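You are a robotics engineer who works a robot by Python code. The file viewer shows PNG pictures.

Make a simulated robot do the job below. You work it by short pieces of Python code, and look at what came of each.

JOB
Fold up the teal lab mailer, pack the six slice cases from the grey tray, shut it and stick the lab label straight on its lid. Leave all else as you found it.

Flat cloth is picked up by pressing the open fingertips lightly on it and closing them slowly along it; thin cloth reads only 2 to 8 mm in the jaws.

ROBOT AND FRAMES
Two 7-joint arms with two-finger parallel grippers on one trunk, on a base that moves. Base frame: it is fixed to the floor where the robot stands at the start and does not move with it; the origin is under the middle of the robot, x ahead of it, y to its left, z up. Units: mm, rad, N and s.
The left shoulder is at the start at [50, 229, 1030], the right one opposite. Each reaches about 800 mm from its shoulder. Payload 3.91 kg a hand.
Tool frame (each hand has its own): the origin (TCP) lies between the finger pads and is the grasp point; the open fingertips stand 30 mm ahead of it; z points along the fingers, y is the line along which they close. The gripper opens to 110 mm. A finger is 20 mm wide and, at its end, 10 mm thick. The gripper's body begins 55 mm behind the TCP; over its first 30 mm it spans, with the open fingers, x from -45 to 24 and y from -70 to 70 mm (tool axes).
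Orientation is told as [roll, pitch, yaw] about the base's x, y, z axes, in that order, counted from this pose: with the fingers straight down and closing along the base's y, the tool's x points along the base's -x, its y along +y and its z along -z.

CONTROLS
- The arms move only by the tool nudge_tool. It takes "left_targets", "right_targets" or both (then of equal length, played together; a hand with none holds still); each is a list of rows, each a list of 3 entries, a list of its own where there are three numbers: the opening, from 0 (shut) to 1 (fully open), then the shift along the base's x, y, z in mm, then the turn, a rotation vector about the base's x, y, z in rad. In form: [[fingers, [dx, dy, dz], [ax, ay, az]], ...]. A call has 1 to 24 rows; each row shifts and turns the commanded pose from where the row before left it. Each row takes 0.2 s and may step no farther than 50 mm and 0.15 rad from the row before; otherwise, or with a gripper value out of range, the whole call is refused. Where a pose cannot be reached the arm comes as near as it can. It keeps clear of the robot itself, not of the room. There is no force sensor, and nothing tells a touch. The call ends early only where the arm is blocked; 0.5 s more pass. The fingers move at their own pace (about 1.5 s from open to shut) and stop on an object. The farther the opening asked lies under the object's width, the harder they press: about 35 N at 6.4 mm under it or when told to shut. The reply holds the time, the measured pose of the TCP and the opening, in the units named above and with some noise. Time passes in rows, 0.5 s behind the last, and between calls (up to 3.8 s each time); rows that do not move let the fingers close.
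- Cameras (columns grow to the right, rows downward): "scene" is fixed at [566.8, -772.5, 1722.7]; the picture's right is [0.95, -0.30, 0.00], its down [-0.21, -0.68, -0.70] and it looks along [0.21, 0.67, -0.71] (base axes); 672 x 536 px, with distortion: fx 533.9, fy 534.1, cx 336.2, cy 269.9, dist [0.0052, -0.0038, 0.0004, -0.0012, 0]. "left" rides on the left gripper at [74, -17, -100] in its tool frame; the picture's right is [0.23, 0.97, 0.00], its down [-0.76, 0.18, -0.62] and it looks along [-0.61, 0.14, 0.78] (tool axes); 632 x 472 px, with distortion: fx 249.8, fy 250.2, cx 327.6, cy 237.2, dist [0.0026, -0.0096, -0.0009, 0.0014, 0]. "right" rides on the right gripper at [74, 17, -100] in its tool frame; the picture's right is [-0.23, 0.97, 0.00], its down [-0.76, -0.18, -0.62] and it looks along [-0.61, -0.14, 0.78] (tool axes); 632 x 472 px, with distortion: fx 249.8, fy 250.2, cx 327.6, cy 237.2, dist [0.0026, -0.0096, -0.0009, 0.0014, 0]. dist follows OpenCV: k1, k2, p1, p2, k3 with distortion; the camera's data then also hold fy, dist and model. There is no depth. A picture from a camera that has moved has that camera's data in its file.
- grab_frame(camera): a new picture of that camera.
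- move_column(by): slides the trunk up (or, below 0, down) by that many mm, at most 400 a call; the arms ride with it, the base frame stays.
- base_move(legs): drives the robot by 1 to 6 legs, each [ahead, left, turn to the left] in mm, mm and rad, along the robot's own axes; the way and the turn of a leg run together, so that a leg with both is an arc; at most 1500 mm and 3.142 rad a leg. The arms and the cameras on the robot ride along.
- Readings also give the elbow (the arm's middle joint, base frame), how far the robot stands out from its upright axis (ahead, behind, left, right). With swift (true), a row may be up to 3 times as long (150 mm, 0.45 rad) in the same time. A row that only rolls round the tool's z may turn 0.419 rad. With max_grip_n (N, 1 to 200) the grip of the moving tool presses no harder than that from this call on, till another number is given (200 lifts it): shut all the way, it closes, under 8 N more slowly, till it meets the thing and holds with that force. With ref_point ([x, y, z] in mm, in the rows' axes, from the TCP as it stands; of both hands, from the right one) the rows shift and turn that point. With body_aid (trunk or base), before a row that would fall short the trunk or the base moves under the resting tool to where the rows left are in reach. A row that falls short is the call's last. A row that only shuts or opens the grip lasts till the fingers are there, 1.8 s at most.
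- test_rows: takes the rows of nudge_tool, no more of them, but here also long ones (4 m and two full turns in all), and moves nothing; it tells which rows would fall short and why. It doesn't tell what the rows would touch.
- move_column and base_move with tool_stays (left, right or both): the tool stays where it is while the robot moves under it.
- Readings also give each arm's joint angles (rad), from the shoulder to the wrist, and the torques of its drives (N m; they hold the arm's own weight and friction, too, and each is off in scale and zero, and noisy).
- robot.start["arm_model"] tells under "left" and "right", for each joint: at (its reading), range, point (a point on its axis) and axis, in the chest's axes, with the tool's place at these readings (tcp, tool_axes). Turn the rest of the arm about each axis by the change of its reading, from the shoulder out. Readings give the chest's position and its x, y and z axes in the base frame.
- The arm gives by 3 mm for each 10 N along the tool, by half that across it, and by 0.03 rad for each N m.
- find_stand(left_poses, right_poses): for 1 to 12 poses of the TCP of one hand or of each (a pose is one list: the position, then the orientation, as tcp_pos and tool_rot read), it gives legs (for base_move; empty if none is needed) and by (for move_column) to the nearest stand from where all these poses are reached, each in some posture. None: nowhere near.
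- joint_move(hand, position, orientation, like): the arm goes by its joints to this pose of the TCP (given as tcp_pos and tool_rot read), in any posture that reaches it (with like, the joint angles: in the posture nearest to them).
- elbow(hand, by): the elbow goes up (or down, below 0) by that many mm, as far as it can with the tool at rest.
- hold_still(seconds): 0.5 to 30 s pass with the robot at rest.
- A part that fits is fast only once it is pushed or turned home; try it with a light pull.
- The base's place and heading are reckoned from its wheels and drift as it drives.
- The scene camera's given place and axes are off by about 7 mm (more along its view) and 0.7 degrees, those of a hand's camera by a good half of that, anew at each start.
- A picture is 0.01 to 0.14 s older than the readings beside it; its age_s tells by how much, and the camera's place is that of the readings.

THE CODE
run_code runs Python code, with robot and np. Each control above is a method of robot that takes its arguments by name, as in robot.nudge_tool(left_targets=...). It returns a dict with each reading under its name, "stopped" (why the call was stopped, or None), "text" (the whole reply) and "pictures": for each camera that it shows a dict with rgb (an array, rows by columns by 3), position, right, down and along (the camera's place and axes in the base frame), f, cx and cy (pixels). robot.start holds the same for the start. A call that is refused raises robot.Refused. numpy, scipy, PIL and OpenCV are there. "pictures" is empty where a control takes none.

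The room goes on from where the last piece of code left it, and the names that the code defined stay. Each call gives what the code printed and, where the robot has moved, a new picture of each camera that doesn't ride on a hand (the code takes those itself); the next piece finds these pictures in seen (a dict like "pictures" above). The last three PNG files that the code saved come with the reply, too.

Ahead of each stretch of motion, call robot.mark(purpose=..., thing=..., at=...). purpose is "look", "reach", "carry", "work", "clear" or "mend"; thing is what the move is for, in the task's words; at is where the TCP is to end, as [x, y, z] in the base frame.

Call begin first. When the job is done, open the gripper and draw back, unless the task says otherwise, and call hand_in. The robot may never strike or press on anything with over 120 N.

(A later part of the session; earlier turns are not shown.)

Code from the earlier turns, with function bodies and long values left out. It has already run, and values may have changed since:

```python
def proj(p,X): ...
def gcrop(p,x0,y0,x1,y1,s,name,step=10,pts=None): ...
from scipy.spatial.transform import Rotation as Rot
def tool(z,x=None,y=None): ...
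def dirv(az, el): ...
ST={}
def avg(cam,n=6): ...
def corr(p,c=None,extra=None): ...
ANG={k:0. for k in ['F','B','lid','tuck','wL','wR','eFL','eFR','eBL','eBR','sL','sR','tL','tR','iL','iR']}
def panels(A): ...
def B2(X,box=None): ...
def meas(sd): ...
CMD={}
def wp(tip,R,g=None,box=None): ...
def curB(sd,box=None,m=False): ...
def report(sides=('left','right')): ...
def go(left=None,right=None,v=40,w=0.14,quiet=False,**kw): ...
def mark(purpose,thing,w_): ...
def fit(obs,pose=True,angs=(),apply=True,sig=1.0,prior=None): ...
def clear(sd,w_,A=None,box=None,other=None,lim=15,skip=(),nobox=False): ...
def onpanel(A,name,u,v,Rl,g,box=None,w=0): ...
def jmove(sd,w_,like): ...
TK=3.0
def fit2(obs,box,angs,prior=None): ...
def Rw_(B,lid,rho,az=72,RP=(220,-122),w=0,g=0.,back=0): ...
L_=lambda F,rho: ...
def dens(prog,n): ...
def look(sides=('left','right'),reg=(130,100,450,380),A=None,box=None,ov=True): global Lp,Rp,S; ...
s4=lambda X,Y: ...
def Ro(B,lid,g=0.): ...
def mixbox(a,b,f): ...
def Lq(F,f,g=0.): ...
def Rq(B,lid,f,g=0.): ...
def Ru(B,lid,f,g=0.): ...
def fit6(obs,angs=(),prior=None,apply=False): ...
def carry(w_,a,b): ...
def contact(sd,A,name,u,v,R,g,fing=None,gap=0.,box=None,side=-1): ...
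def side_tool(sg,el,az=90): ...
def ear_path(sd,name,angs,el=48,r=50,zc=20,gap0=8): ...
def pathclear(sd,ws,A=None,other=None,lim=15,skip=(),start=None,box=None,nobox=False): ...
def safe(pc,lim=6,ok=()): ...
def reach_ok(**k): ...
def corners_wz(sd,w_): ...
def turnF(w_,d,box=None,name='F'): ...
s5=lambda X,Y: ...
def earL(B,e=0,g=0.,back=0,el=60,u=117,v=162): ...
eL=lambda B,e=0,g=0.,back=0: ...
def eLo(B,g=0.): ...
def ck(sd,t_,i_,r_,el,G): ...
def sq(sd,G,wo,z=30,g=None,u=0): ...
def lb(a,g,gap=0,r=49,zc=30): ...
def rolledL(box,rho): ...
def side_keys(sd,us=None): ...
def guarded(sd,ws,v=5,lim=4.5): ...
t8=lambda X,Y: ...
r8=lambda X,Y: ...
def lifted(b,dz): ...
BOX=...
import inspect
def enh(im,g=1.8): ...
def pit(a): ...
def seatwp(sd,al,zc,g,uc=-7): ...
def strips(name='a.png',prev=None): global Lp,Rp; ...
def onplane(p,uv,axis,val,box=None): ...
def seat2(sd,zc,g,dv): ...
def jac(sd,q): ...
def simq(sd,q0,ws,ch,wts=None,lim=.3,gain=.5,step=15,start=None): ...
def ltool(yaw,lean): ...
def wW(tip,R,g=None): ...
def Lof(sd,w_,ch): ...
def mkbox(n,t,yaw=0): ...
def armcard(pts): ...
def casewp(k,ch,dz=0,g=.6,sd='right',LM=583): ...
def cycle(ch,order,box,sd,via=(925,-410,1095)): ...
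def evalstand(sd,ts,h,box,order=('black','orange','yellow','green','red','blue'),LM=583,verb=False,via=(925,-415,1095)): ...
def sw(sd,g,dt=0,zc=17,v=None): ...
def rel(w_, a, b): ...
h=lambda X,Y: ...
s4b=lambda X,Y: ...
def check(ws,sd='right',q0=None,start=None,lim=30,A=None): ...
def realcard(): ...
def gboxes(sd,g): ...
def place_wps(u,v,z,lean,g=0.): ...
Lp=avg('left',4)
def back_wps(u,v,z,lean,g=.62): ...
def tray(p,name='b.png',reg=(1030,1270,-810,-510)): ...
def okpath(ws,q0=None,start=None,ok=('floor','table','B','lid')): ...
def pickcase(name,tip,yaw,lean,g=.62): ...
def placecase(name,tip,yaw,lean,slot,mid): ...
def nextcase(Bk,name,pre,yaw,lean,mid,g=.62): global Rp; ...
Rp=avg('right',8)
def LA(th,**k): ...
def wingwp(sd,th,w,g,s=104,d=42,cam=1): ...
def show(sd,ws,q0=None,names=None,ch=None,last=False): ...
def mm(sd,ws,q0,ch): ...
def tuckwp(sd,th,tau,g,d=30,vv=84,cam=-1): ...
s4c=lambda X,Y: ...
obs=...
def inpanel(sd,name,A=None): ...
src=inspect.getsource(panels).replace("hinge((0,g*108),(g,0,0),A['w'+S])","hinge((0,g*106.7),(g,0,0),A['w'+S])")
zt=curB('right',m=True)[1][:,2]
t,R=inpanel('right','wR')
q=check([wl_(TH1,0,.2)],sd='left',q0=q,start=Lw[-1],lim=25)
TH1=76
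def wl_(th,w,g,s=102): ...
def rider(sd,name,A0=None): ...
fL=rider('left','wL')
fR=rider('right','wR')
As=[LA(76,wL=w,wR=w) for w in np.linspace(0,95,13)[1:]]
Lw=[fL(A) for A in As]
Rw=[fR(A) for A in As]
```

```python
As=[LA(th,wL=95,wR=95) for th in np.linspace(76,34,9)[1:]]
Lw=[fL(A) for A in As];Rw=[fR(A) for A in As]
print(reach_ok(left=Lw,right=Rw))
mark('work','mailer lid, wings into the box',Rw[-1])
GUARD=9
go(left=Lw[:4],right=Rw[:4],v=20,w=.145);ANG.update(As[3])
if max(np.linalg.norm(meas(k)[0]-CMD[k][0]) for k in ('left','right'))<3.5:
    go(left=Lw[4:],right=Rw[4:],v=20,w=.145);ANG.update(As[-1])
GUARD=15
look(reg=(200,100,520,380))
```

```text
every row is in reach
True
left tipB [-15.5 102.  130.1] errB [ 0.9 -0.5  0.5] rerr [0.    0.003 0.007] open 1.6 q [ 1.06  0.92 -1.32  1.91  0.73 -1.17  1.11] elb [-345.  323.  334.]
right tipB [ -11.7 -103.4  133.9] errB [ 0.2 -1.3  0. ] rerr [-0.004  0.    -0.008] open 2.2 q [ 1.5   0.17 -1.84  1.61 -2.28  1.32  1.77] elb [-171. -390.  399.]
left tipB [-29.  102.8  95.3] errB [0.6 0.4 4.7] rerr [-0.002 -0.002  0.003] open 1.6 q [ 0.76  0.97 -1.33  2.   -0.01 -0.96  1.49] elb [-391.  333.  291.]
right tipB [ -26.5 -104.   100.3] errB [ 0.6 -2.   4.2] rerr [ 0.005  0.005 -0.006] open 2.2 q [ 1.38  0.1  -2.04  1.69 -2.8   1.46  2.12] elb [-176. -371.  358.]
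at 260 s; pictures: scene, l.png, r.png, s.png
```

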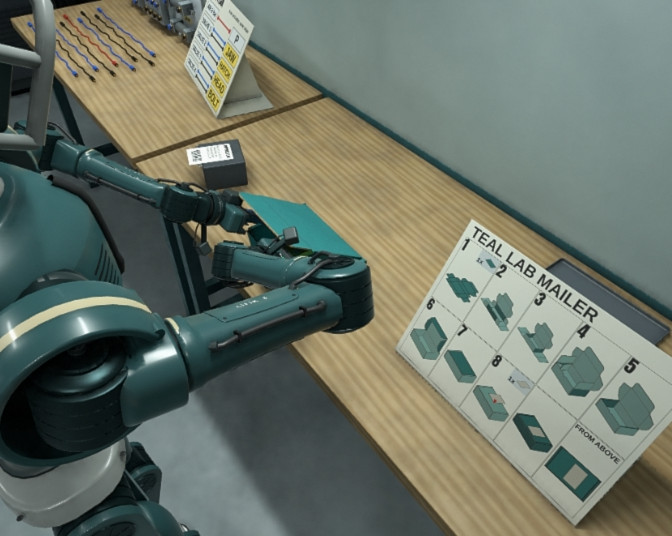

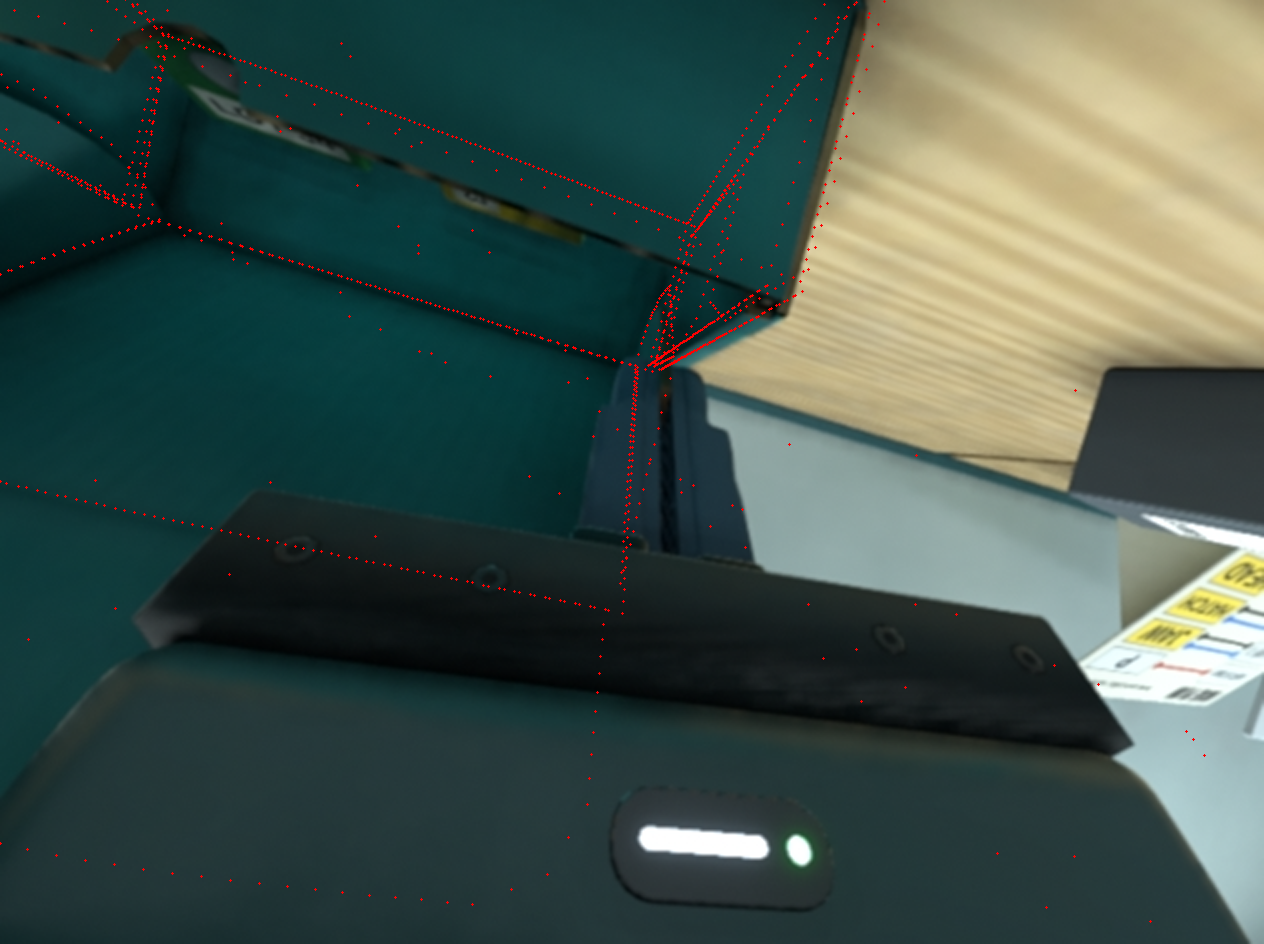

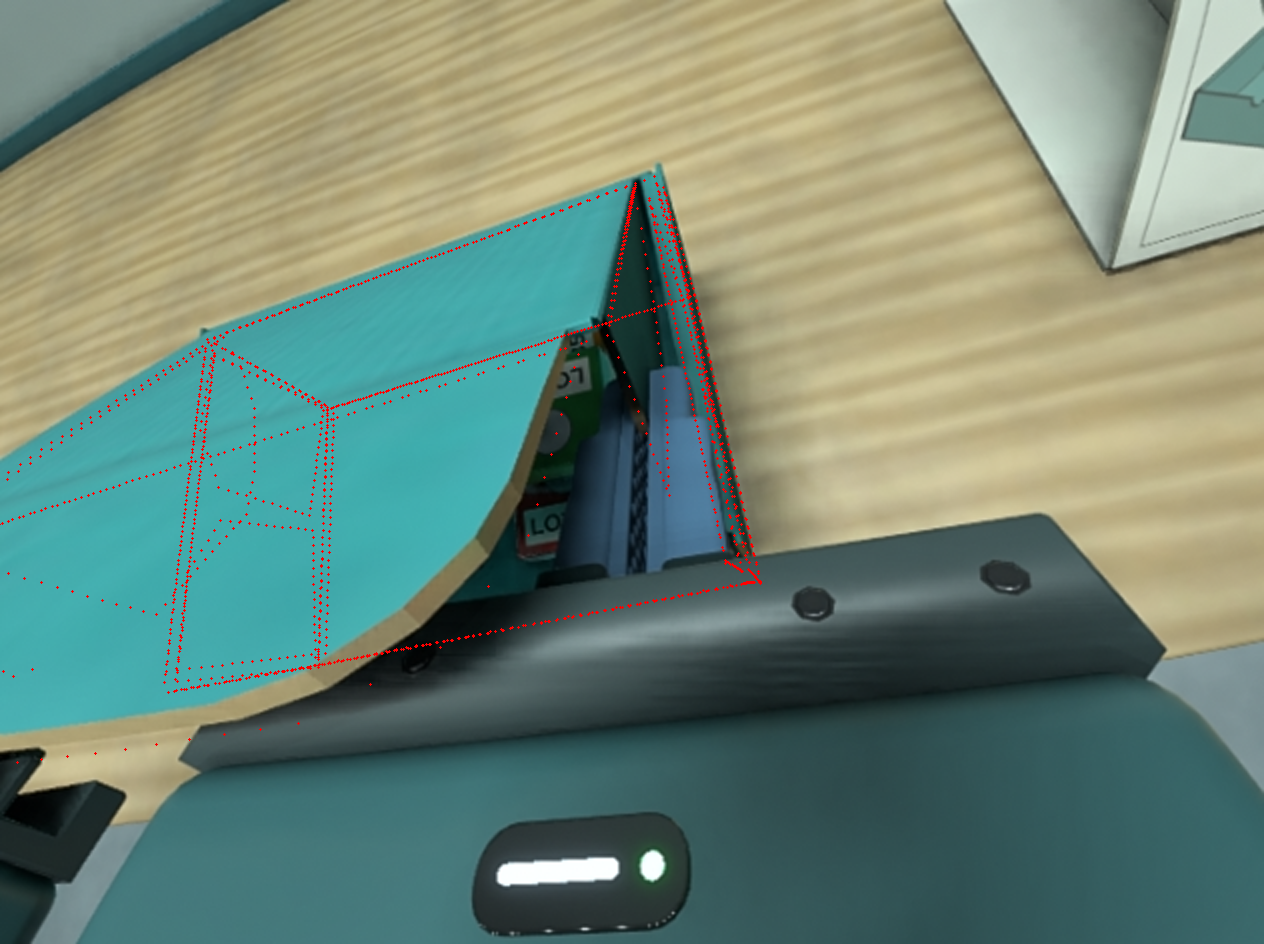

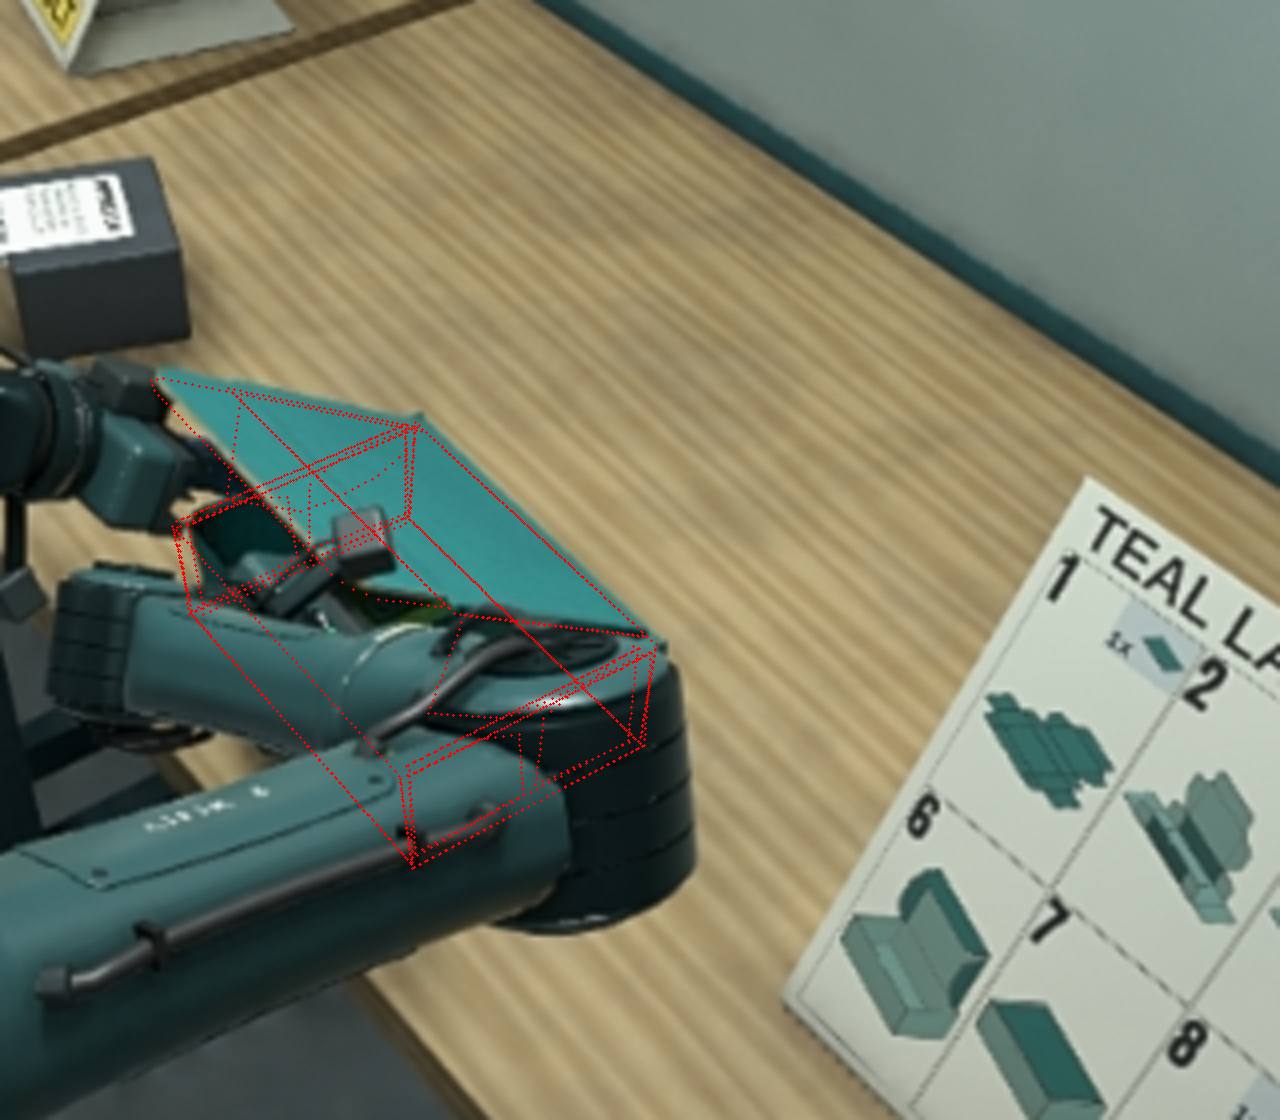

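```python
print(ST['chest position'],ST['chest axes'],ST['left_joint torques'],ST['right_joint torques'])
S=avg('scene',10)
gcrop(enh(Lp['rgb'],2.2),300,0,460,220,5,'l.png');gcrop(S,225,175,385,295,8,'s.png');gcrop(Rp,290,65,400,290,5,'r.png')
```

```text
[301.9, -246.1, 1286.4] [[0.9241, 0.3821, -0.0001], [-0.3821, 0.9241, -0.0002], [0.0, 0.0002, 1.0]] [12.68, 0.64, 3.63, 3.54, -0.5, 1.02, -0.17] [10.39, -2.75, 5.75, 2.4, -1.09, -0.53, -0.12]
at 260 s; pictures: l.png, s.png, r.png
```

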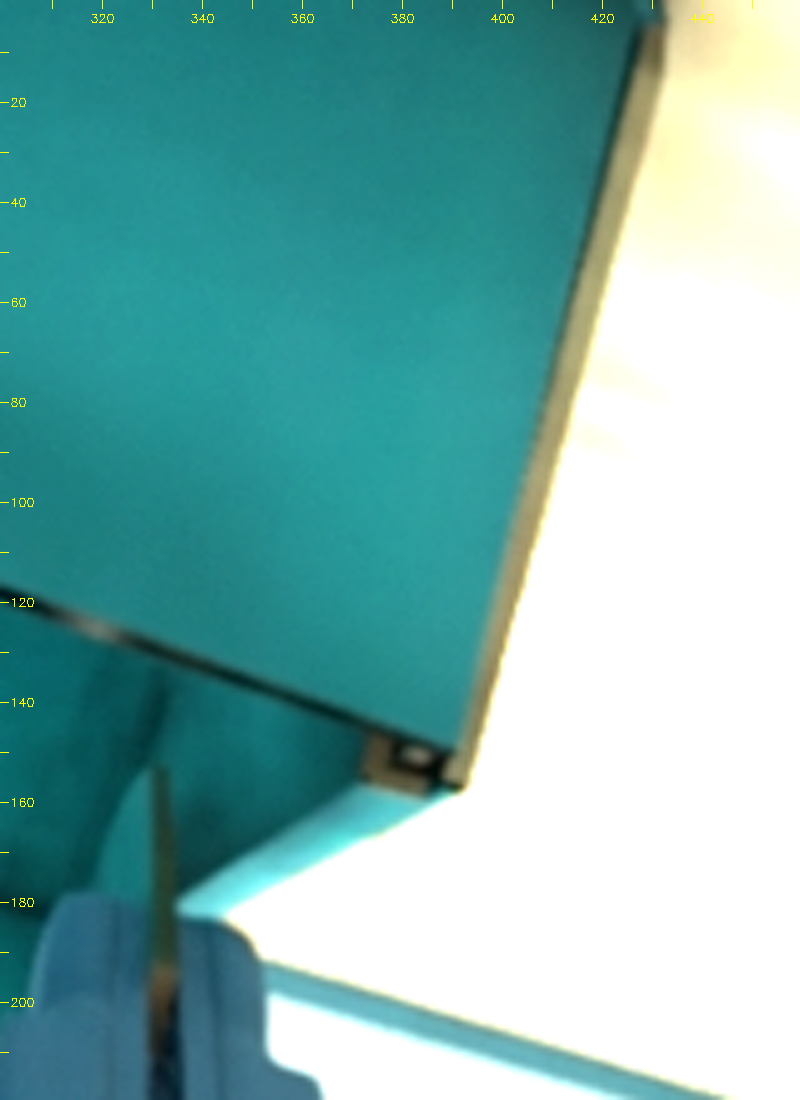

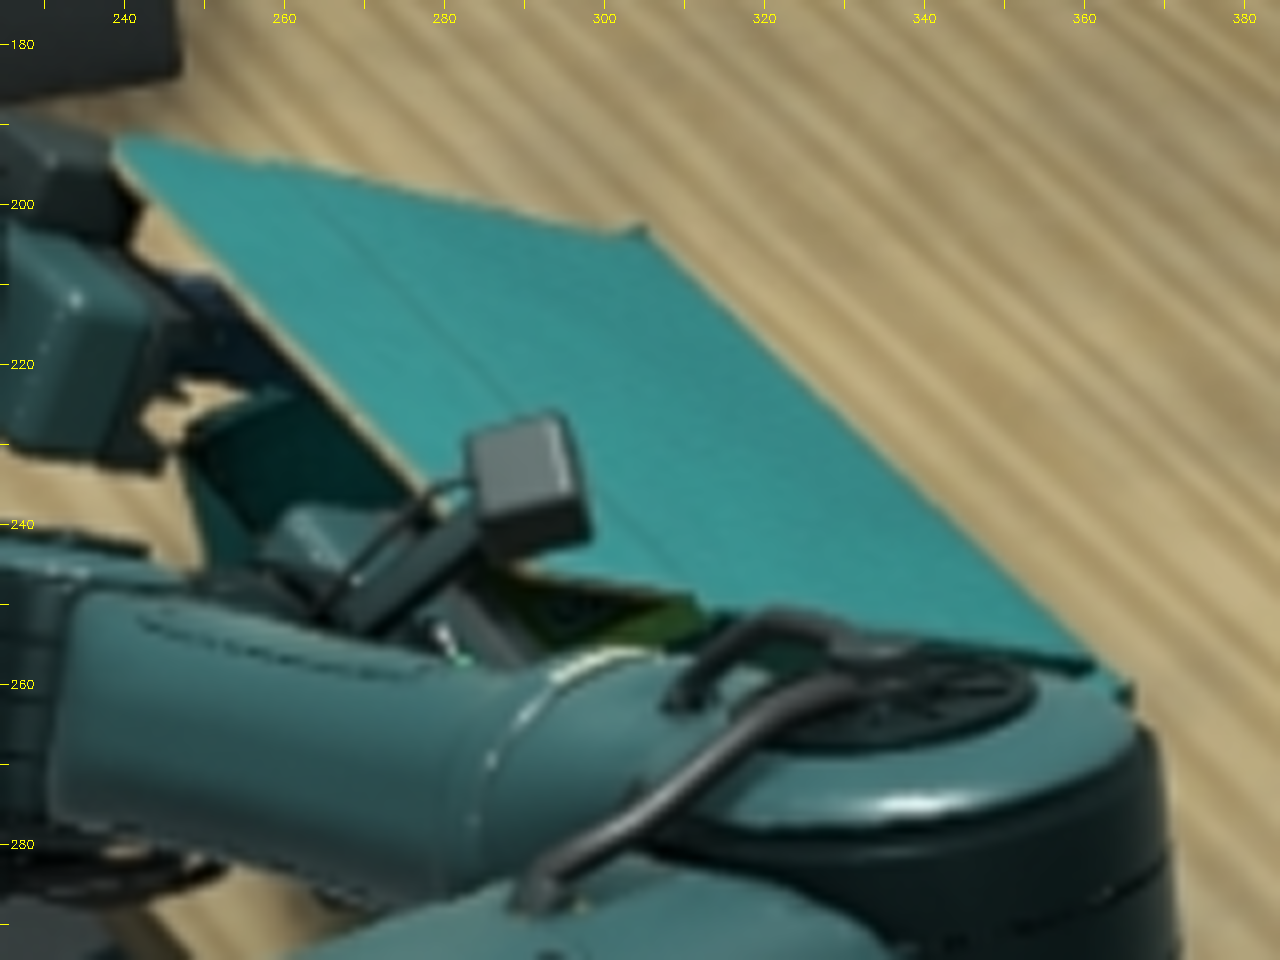

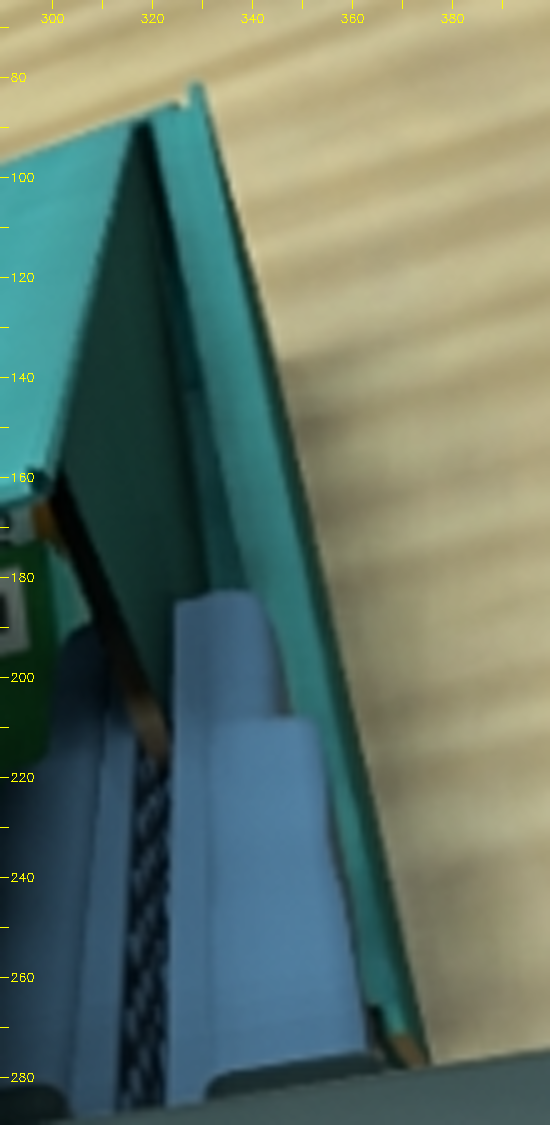

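```python
for k in ('left','right'): CMD[k][0]=CMD[k][0]+np.array([0,0,4.5])
go(left=[fL(ANG)],right=[fR(ANG)],v=5)
look(reg=(200,100,520,380),ov=False)
gcrop(enh(Lp['rgb'],2.),380,0,460,180,5,'l.png');gcrop(Rp,290,65,400,290,5,'r.png');gcrop(S,225,175,385,295,8,'s.png');print(ST['chest position'])
```

```text
left tipB [-29.4 101.7  89.8] errB [ 0.2 -0.8 -0.8] rerr [-0.002 -0.003  0.003] open 1.6 q [ 0.75  0.97 -1.33  1.99 -0.03 -0.95  1.5 ] elb [-388.  333.  288.]
right tipB [ -26.8 -104.    96.5] errB [ 0.2 -2.   0.3] rerr [ 0.006  0.001 -0.008] open 2.2 q [ 1.37  0.1  -2.04  1.68 -2.81  1.46  2.13] elb [-177. -369.  352.]
[301.7, -246.4, 1286.4]
at 261 s; pictures: scene, l.png, r.png, s.png
```

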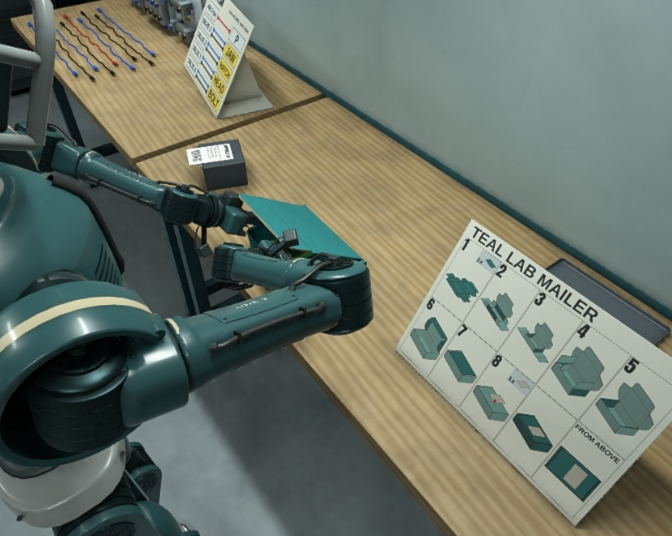

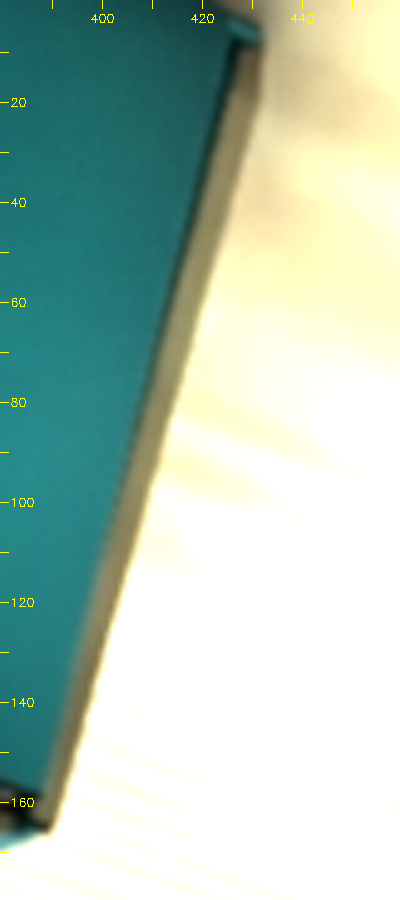

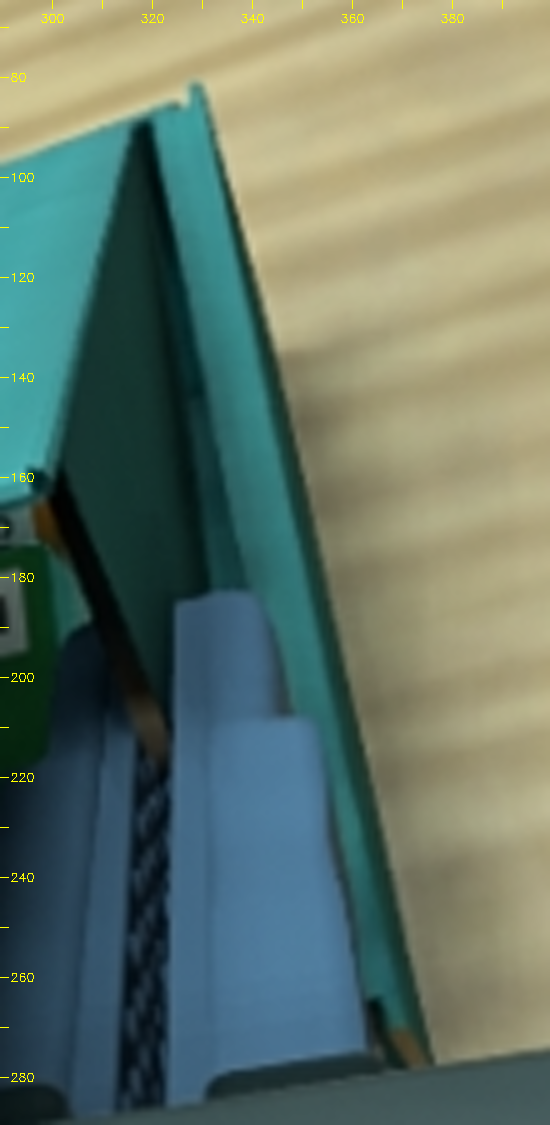

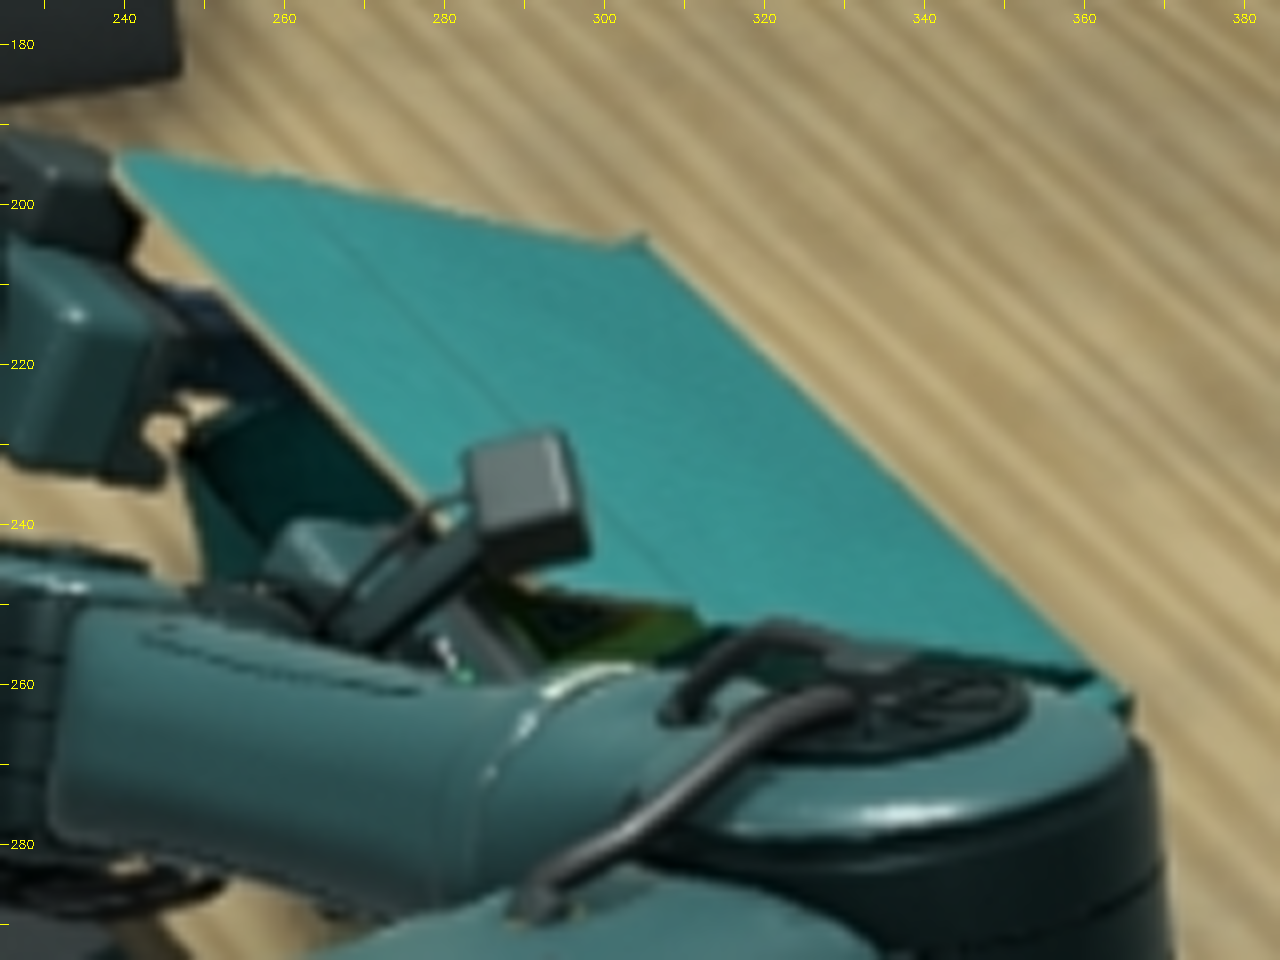

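```python
obs=[(Lp,'sL',(-77,118.5,-1.3),np.array([432,8.])),(Lp,'sL',(-77,190,-1.3),np.array([389.5,165.5])),(Rp,'sR',(77,-190,-1.3),np.array([330,81.])),(Rp,'lid',(298,-108,-1.3),np.array([297,164.])),(S,'sL',(77,190,-1.3),np.array([305,203.5])),(S,'sR',(77,-190,-1.3),np.array([366,261.]))]
ANG['B']=90;ANG['lid']=56
fit(obs,angs=('lid','B'),prior={'B':.5,'lid':.5})
for sd,nm in (('left','wL'),('right','wR')): print(inpanel(sd,nm)[0].round(1))
TH2=180-ANG['B']-ANG['lid'];print(TH2)
fR=rider('right','wR');fL=rider('left','wL')
def tuckwp(sd,th,tau,g,d=30,vv=84,cam=-1):
    sg=1 if sd=='left' else -1
    return onpanel(LA(th,tuck=tau),'tuck',298+d,sg*vv,tool([0,-sg,0],x=[cam,0,0]),g)
def mixw(a,b,f,off=(0,0,0),g=None):
    R=Rot.from_rotvec(Rot.from_matrix(b[1]@a[1].T).as_rotvec()*f).as_matrix()@a[1];tip=(a[0]+30*a[1][:,2])*(1-f)+(b[0]+30*b[1][:,2])*f+BOX['R']@np.array(off,float)
    return (tip-30*R[:,2],R,b[2] if g is None else g)
a=fR(ANG,.15,45);b=tuckwp('right',TH2,0,.3,vv=135)
for off in ((-10,-35,-5),(0,-60,0),(-20,-50,-20)):
    Rw=[fR(ANG,.15),a,mixw(a,b,.3,off),mixw(a,b,.65,np.array(off)*.7),b,tuckwp('right',TH2,0,.2)]
    check(Rw[1:],start=Rw[0],lim=25)
show('right',Rw);print(reach_ok(right=Rw))
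```

```text
res [[0.4, -0.1], [-1.6, -1.6], [0.0, 0.2], [-1.3, 0.1], [0.6, 0.1], [0.5, 0.7]]
box W [ 757.  -195.   859.3] yaw -2.22 {'lid': np.float64(56.7), 'B': np.float64(90.7)}
[107.6 157.7   1.5]
[ 105.9 -148.4   -1.8]
32.6082511071742
arm-card 113 ik err 0 margin 0.1 q [ 1.38  0.51 -2.15  1.42 -2.36 -0.82  2.66] elb [ 536. -685. 1222.] L 488 {'tuck': (11, 'f-', '28/30'), 'wR': (8, 'f-', '0/30'), 'eFR': (25, 'f+', '0/30'), 'sR': (22, 'f+', '0/30'), 'tR': (22, 'f+', '0/30'), 'iR': (23, 'f+', '0/30'), 'lid': (21, 'F+', '29/30')}
arm-card 113 ik err 0 margin 0.11 q [ 1.38  0.51 -2.15  1.42 -2.36 -0.82  2.66] elb [ 537. -685. 1222.] L 488 {'tuck': (11, 'f-', '28/30'), 'wR': (8, 'f-', '0/30'), 'eFR': (25, 'f+', '0/30'), 'sR': (22, 'f+', '0/30'), 'tR': (22, 'f+', '0/30'), 'iR': (23, 'f+', '0/30'), 'lid': (21, 'F+', '29/30')}
arm-card 113 ik err 0 margin 0.02 q [ 1.38  0.51 -2.15  1.42 -2.36 -0.82  2.66] elb [ 536. -685. 1222.] L 488 {'tuck': (11, 'f-', '28/30'), 'wR': (8, 'f-', '0/30'), 'eFR': (25, 'f+', '0/30'), 'sR': (22, 'f+', '0/30'), 'tR': (22, 'f+', '0/30'), 'iR': (23, 'f+', '0/30'), 'lid': (21, 'F+', '29/30')}
r 0 [ 1.41  0.07 -2.09  1.68 -2.78  1.45  2.16] m 0.09 err 0 card 292 elb [ 564. -554. 1226.] wrist rel [ 336.   27. -208.]
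r 1 [ 1.5   0.04 -2.12  1.84 -2.69  1.55  2.26] m 0.13 err 0 card 297 elb [ 568. -543. 1255.] wrist rel [ 299.   29. -182.]
r 2 [ 1.58  0.57 -2.17  2.13 -2.84  0.89  2.46] m 0.02 err 0 card 290 elb [ 535. -703. 1279.] wrist rel [ 322. -121. -157.]
r 3 [ 1.58  0.78 -2.19  1.89 -2.32 -0.07  2.16] m 0.03 err 0 card 208 elb [ 499. -758. 1277.] wrist rel [ 395. -215. -178.]
r 4 [ 1.4   0.62 -2.19  1.45 -2.43 -0.9   2.69] m 0.27 err 0 card 114 elb [ 522. -717. 1231.] wrist rel [ 459. -232. -256.]
r 5 [ 1.37  0.51 -2.15  1.42 -2.37 -0.82  2.66] m 0.33 err 0 card 113 elb [ 536. -686. 1221.] wrist rel [ 463. -181. -256.]
every row is in reach
True
at 261 s; pictures: scene
```

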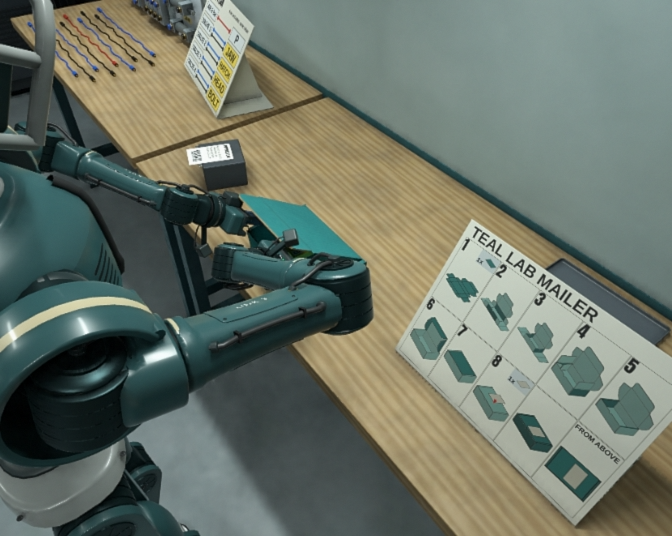

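```python
off=np.array((-5,-50,0));Rw=[fR(ANG,.15),a,mixw(a,b,.3,off),mixw(a,b,.65,off*.7),b]
mark('reach',"mailer lid's tuck",tuckwp('right',TH2,0,.2))
go(right=Rw,v=[20,25,35,35,35],w=.13);report(['left']);print(ST['chest position'])
look(reg=(200,100,520,380))
```

```text
right tipB [ -77.4 -137.3  167.3] errB [-1.6 -2.3 -3.9] rerr [ 0.007 -0.     0.003] open 33.0 q [ 1.48  0.55 -2.35  1.44 -2.27 -0.98  2.6 ] elb [-204. -514.  387.]
left tipB [-43.2 100.2  91.1] errB [-0.2 -1.1  0.5] rerr [-0.002 -0.004 -0.004] open 1.6 q [ 0.76  0.97 -1.35  1.99 -0.03 -0.95  1.51] elb [-406.  324.  292.]
[301.7, -246.5, 1286.3]
at 266 s; pictures: scene, l.png, r.png, s.png
```

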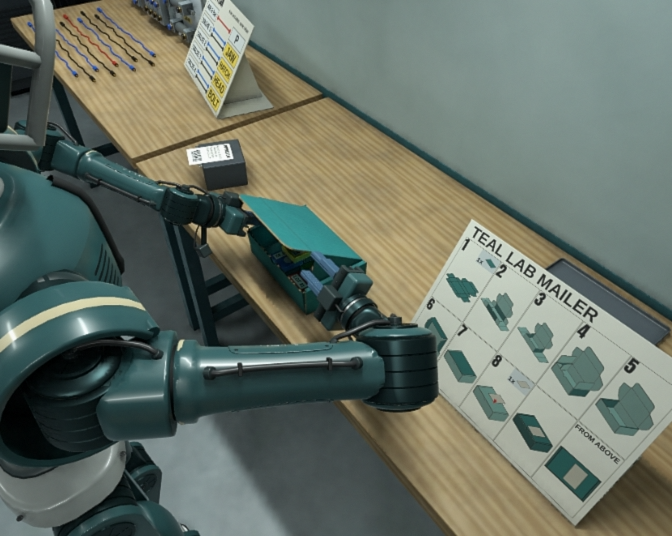

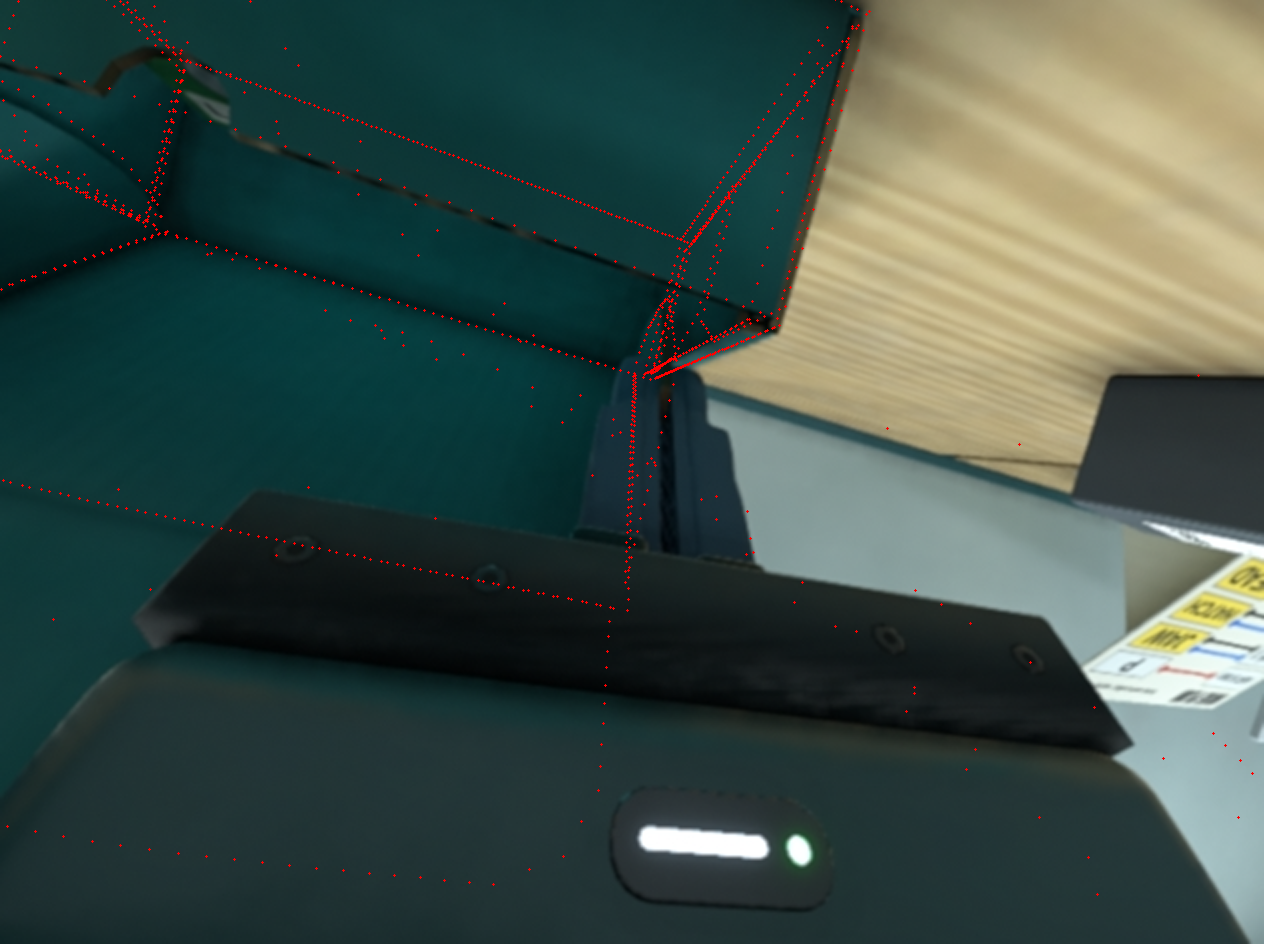

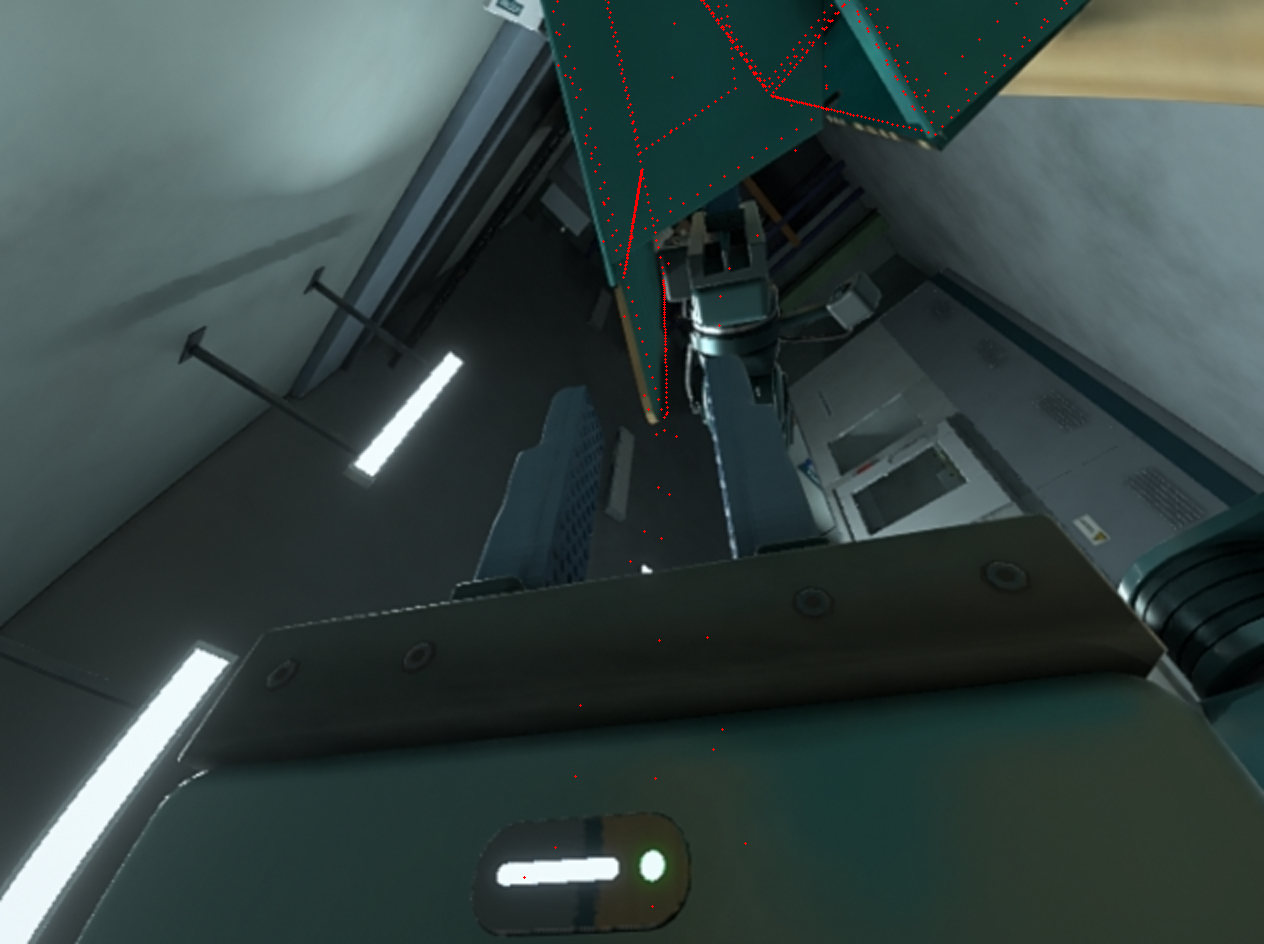

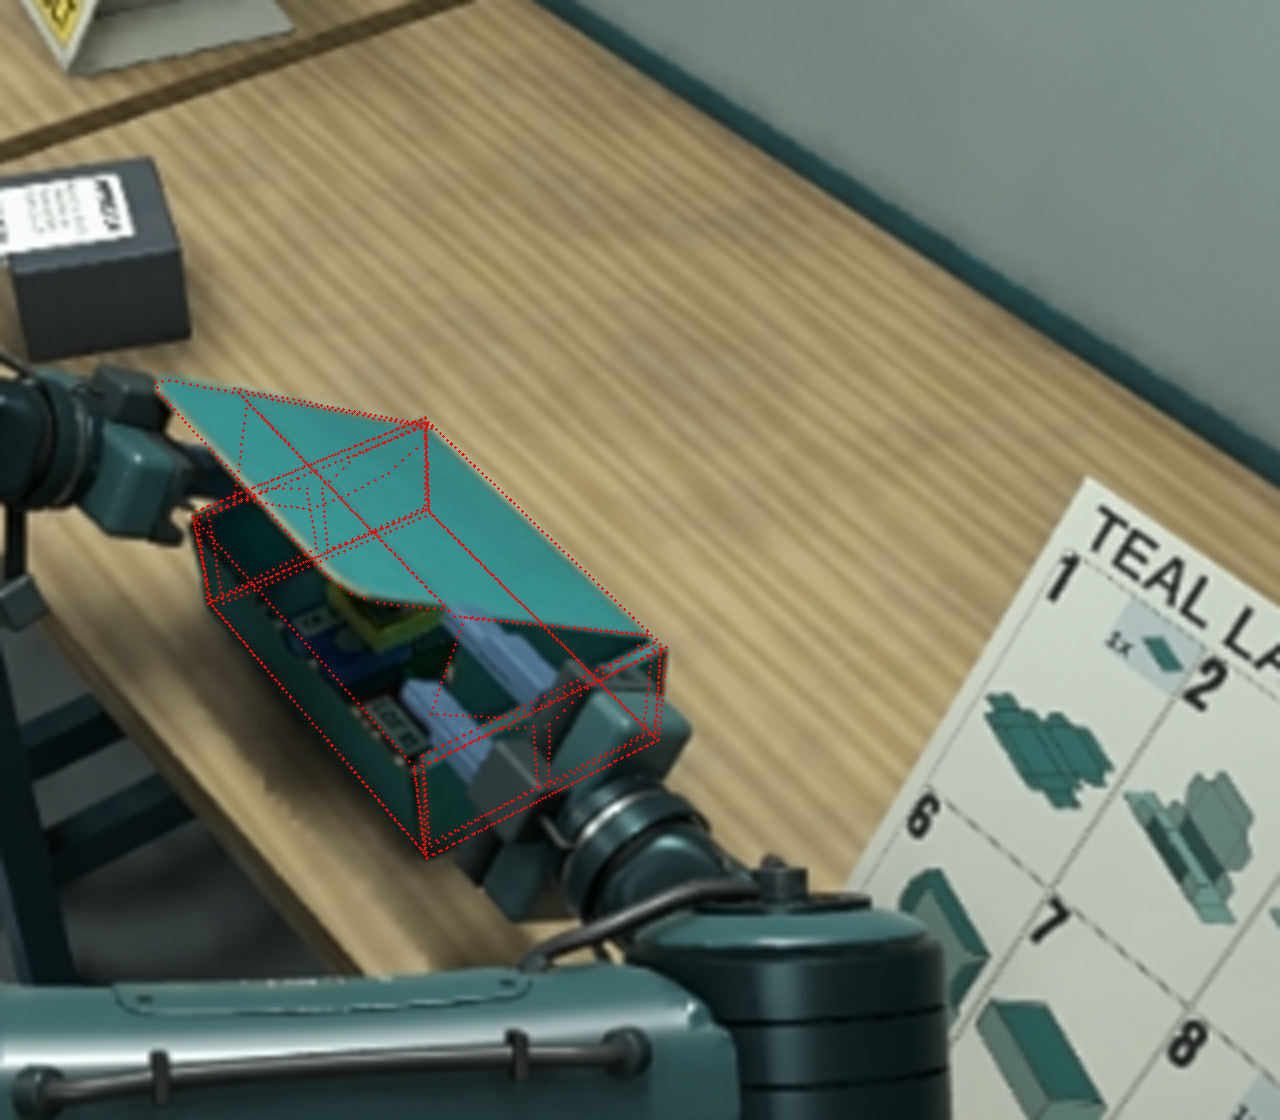

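```python
gcrop(enh(Rp['rgb'],2.),260,0,500,230,5,'r.png')
```

```text
at 266 s; pictures: r.png
```

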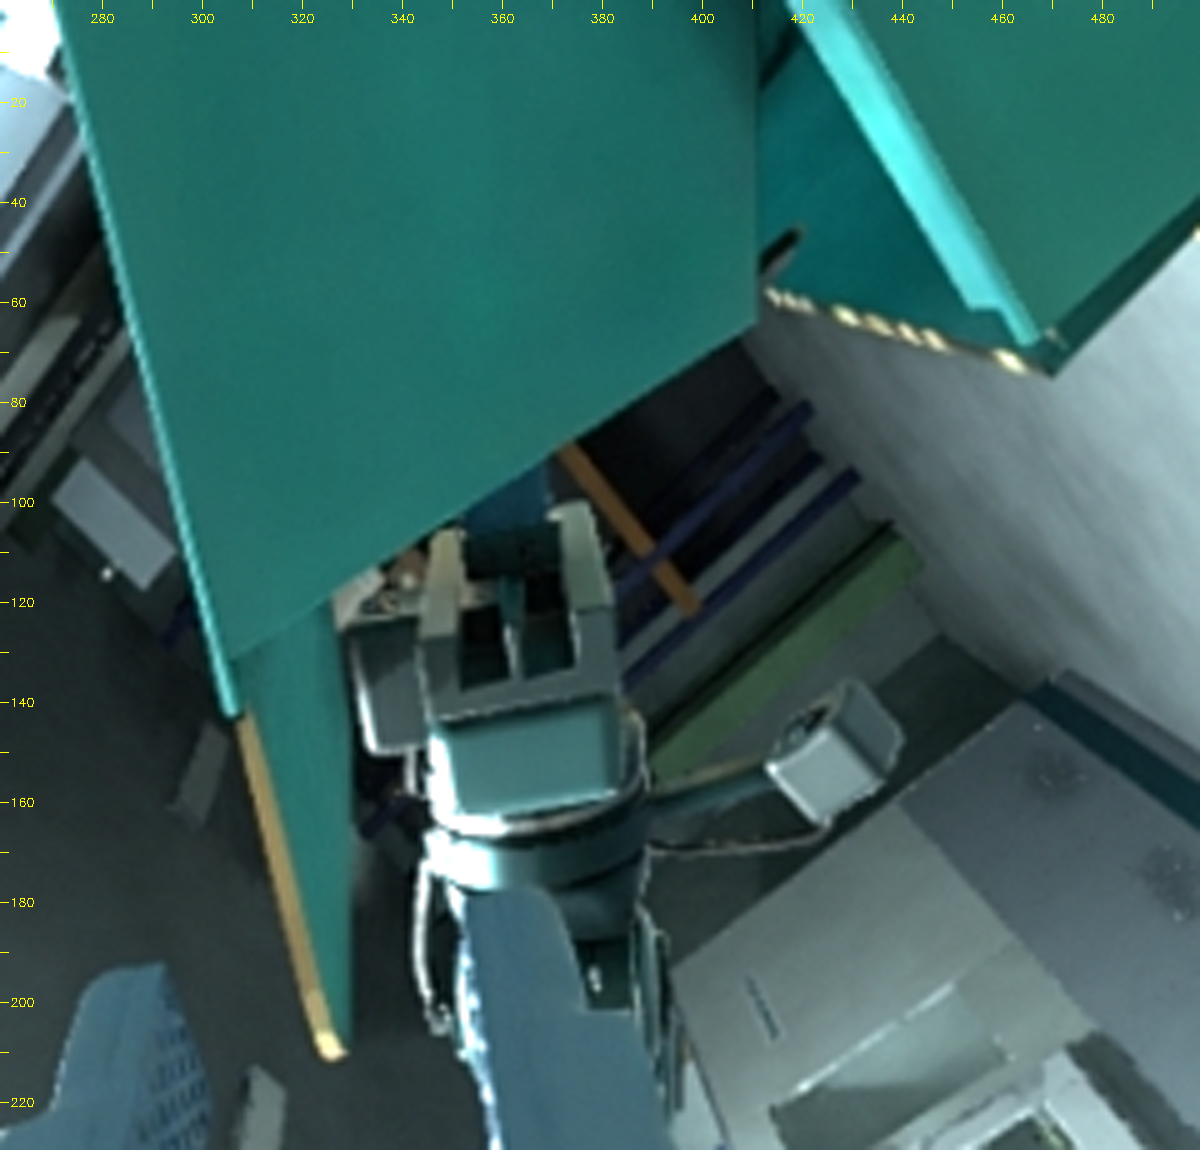

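```python
import inspect
obs=[(Rp,'lid',(298,-108,-1.3),(306,142)),(Rp,'sR',(-77,-190,-1.3),(467,68)),(Rp,'F',(-147.5,-116),(471,74))]
for p,nm,uv,px in obs:
    w=uv[2] if len(uv)>2 else 0
    X=(panels(ANG)[nm][0]@np.array([uv[0],uv[1],TK/2+w,1]))[:3];print(nm,X.round(1),proj(corr(p),B2(X))[0].round(1),px)
for k,v in panels(ANG).items(): print(k,v[1] if len(v)>1 else None)
look()
report()
```

```text
lid [ -49.7 -108.   155.9] [309.4 139. ] (306, 142)
sR [ -77.  -119.8   73. ] [466.2  60.8] (467, 68)
F [ -80.9 -116.    72.8] [467.   66.5] (471, 74)
floor [(-76, -118.5), (76, -118.5), (76, 118.5), (-76, 118.5)]
F [(-76, -116), (-76, 116), (-147.5, 116), (-147.5, -116)]
B [(76, -116), (76, 116), (149, 116), (149, -116)]
lid [(149, -108), (149, 108), (298, 108), (298, -108)]
tuck [(298, -103), (298, 103), (345, 103), (357, 97), (362, 85), (362, -85), (357, -97), (345, -103)]
wL [(150, 108), (155, 122), (168, 140), (195, 160), (215, 170), (270, 170), (289, 108)]
eFL [(-80, 116), (-80, 188.5), (-129, 188.5), (-142, 164), (-145.5, 116)]
eBL [(81, 116), (81, 188.5), (130, 188.5), (143, 164), (146, 116)]
sL [(-77, 118.5), (77, 118.5), (77, 190), (-77, 190)]
tL [(-74, 190), (74, 190), (74, 196.5), (-74, 196.5)]
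iL [(-73, 196.5), (73, 196.5), (70.7, 266.3), (-70.7, 266.3)]
wR [(150, -108), (155, -122), (168, -140), (195, -160), (215, -170), (270, -170), (289, -108)]
eFR [(-80, -116), (-80, -188.5), (-129, -188.5), (-142, -164), (-145.5, -116)]
eBR [(81, -116), (81, -188.5), (130, -188.5), (143, -164), (146, -116)]
sR [(-77, -118.5), (77, -118.5), (77, -190), (-77, -190)]
tR [(-74, -190), (74, -190), (74, -196.5), (-74, -196.5)]
iR [(-73, -196.5), (73, -196.5), (70.7, -266.3), (-70.7, -266.3)]
left tipB [-43.2 100.2  91.1] errB [-0.2 -1.1  0.5] rerr [-0.002 -0.004 -0.004] open 1.6 q [ 0.76  0.97 -1.35  1.99 -0.03 -0.95  1.51] elb [-406.  324.  292.]
right tipB [ -77.4 -137.3  167.3] errB [-1.6 -2.3 -3.9] rerr [ 0.007 -0.     0.003] open 33.0 q [ 1.48  0.55 -2.35  1.44 -2.27 -0.98  2.6 ] elb [-204. -514.  387.]
at 266 s; pictures: l.png, r.png, s.png
```

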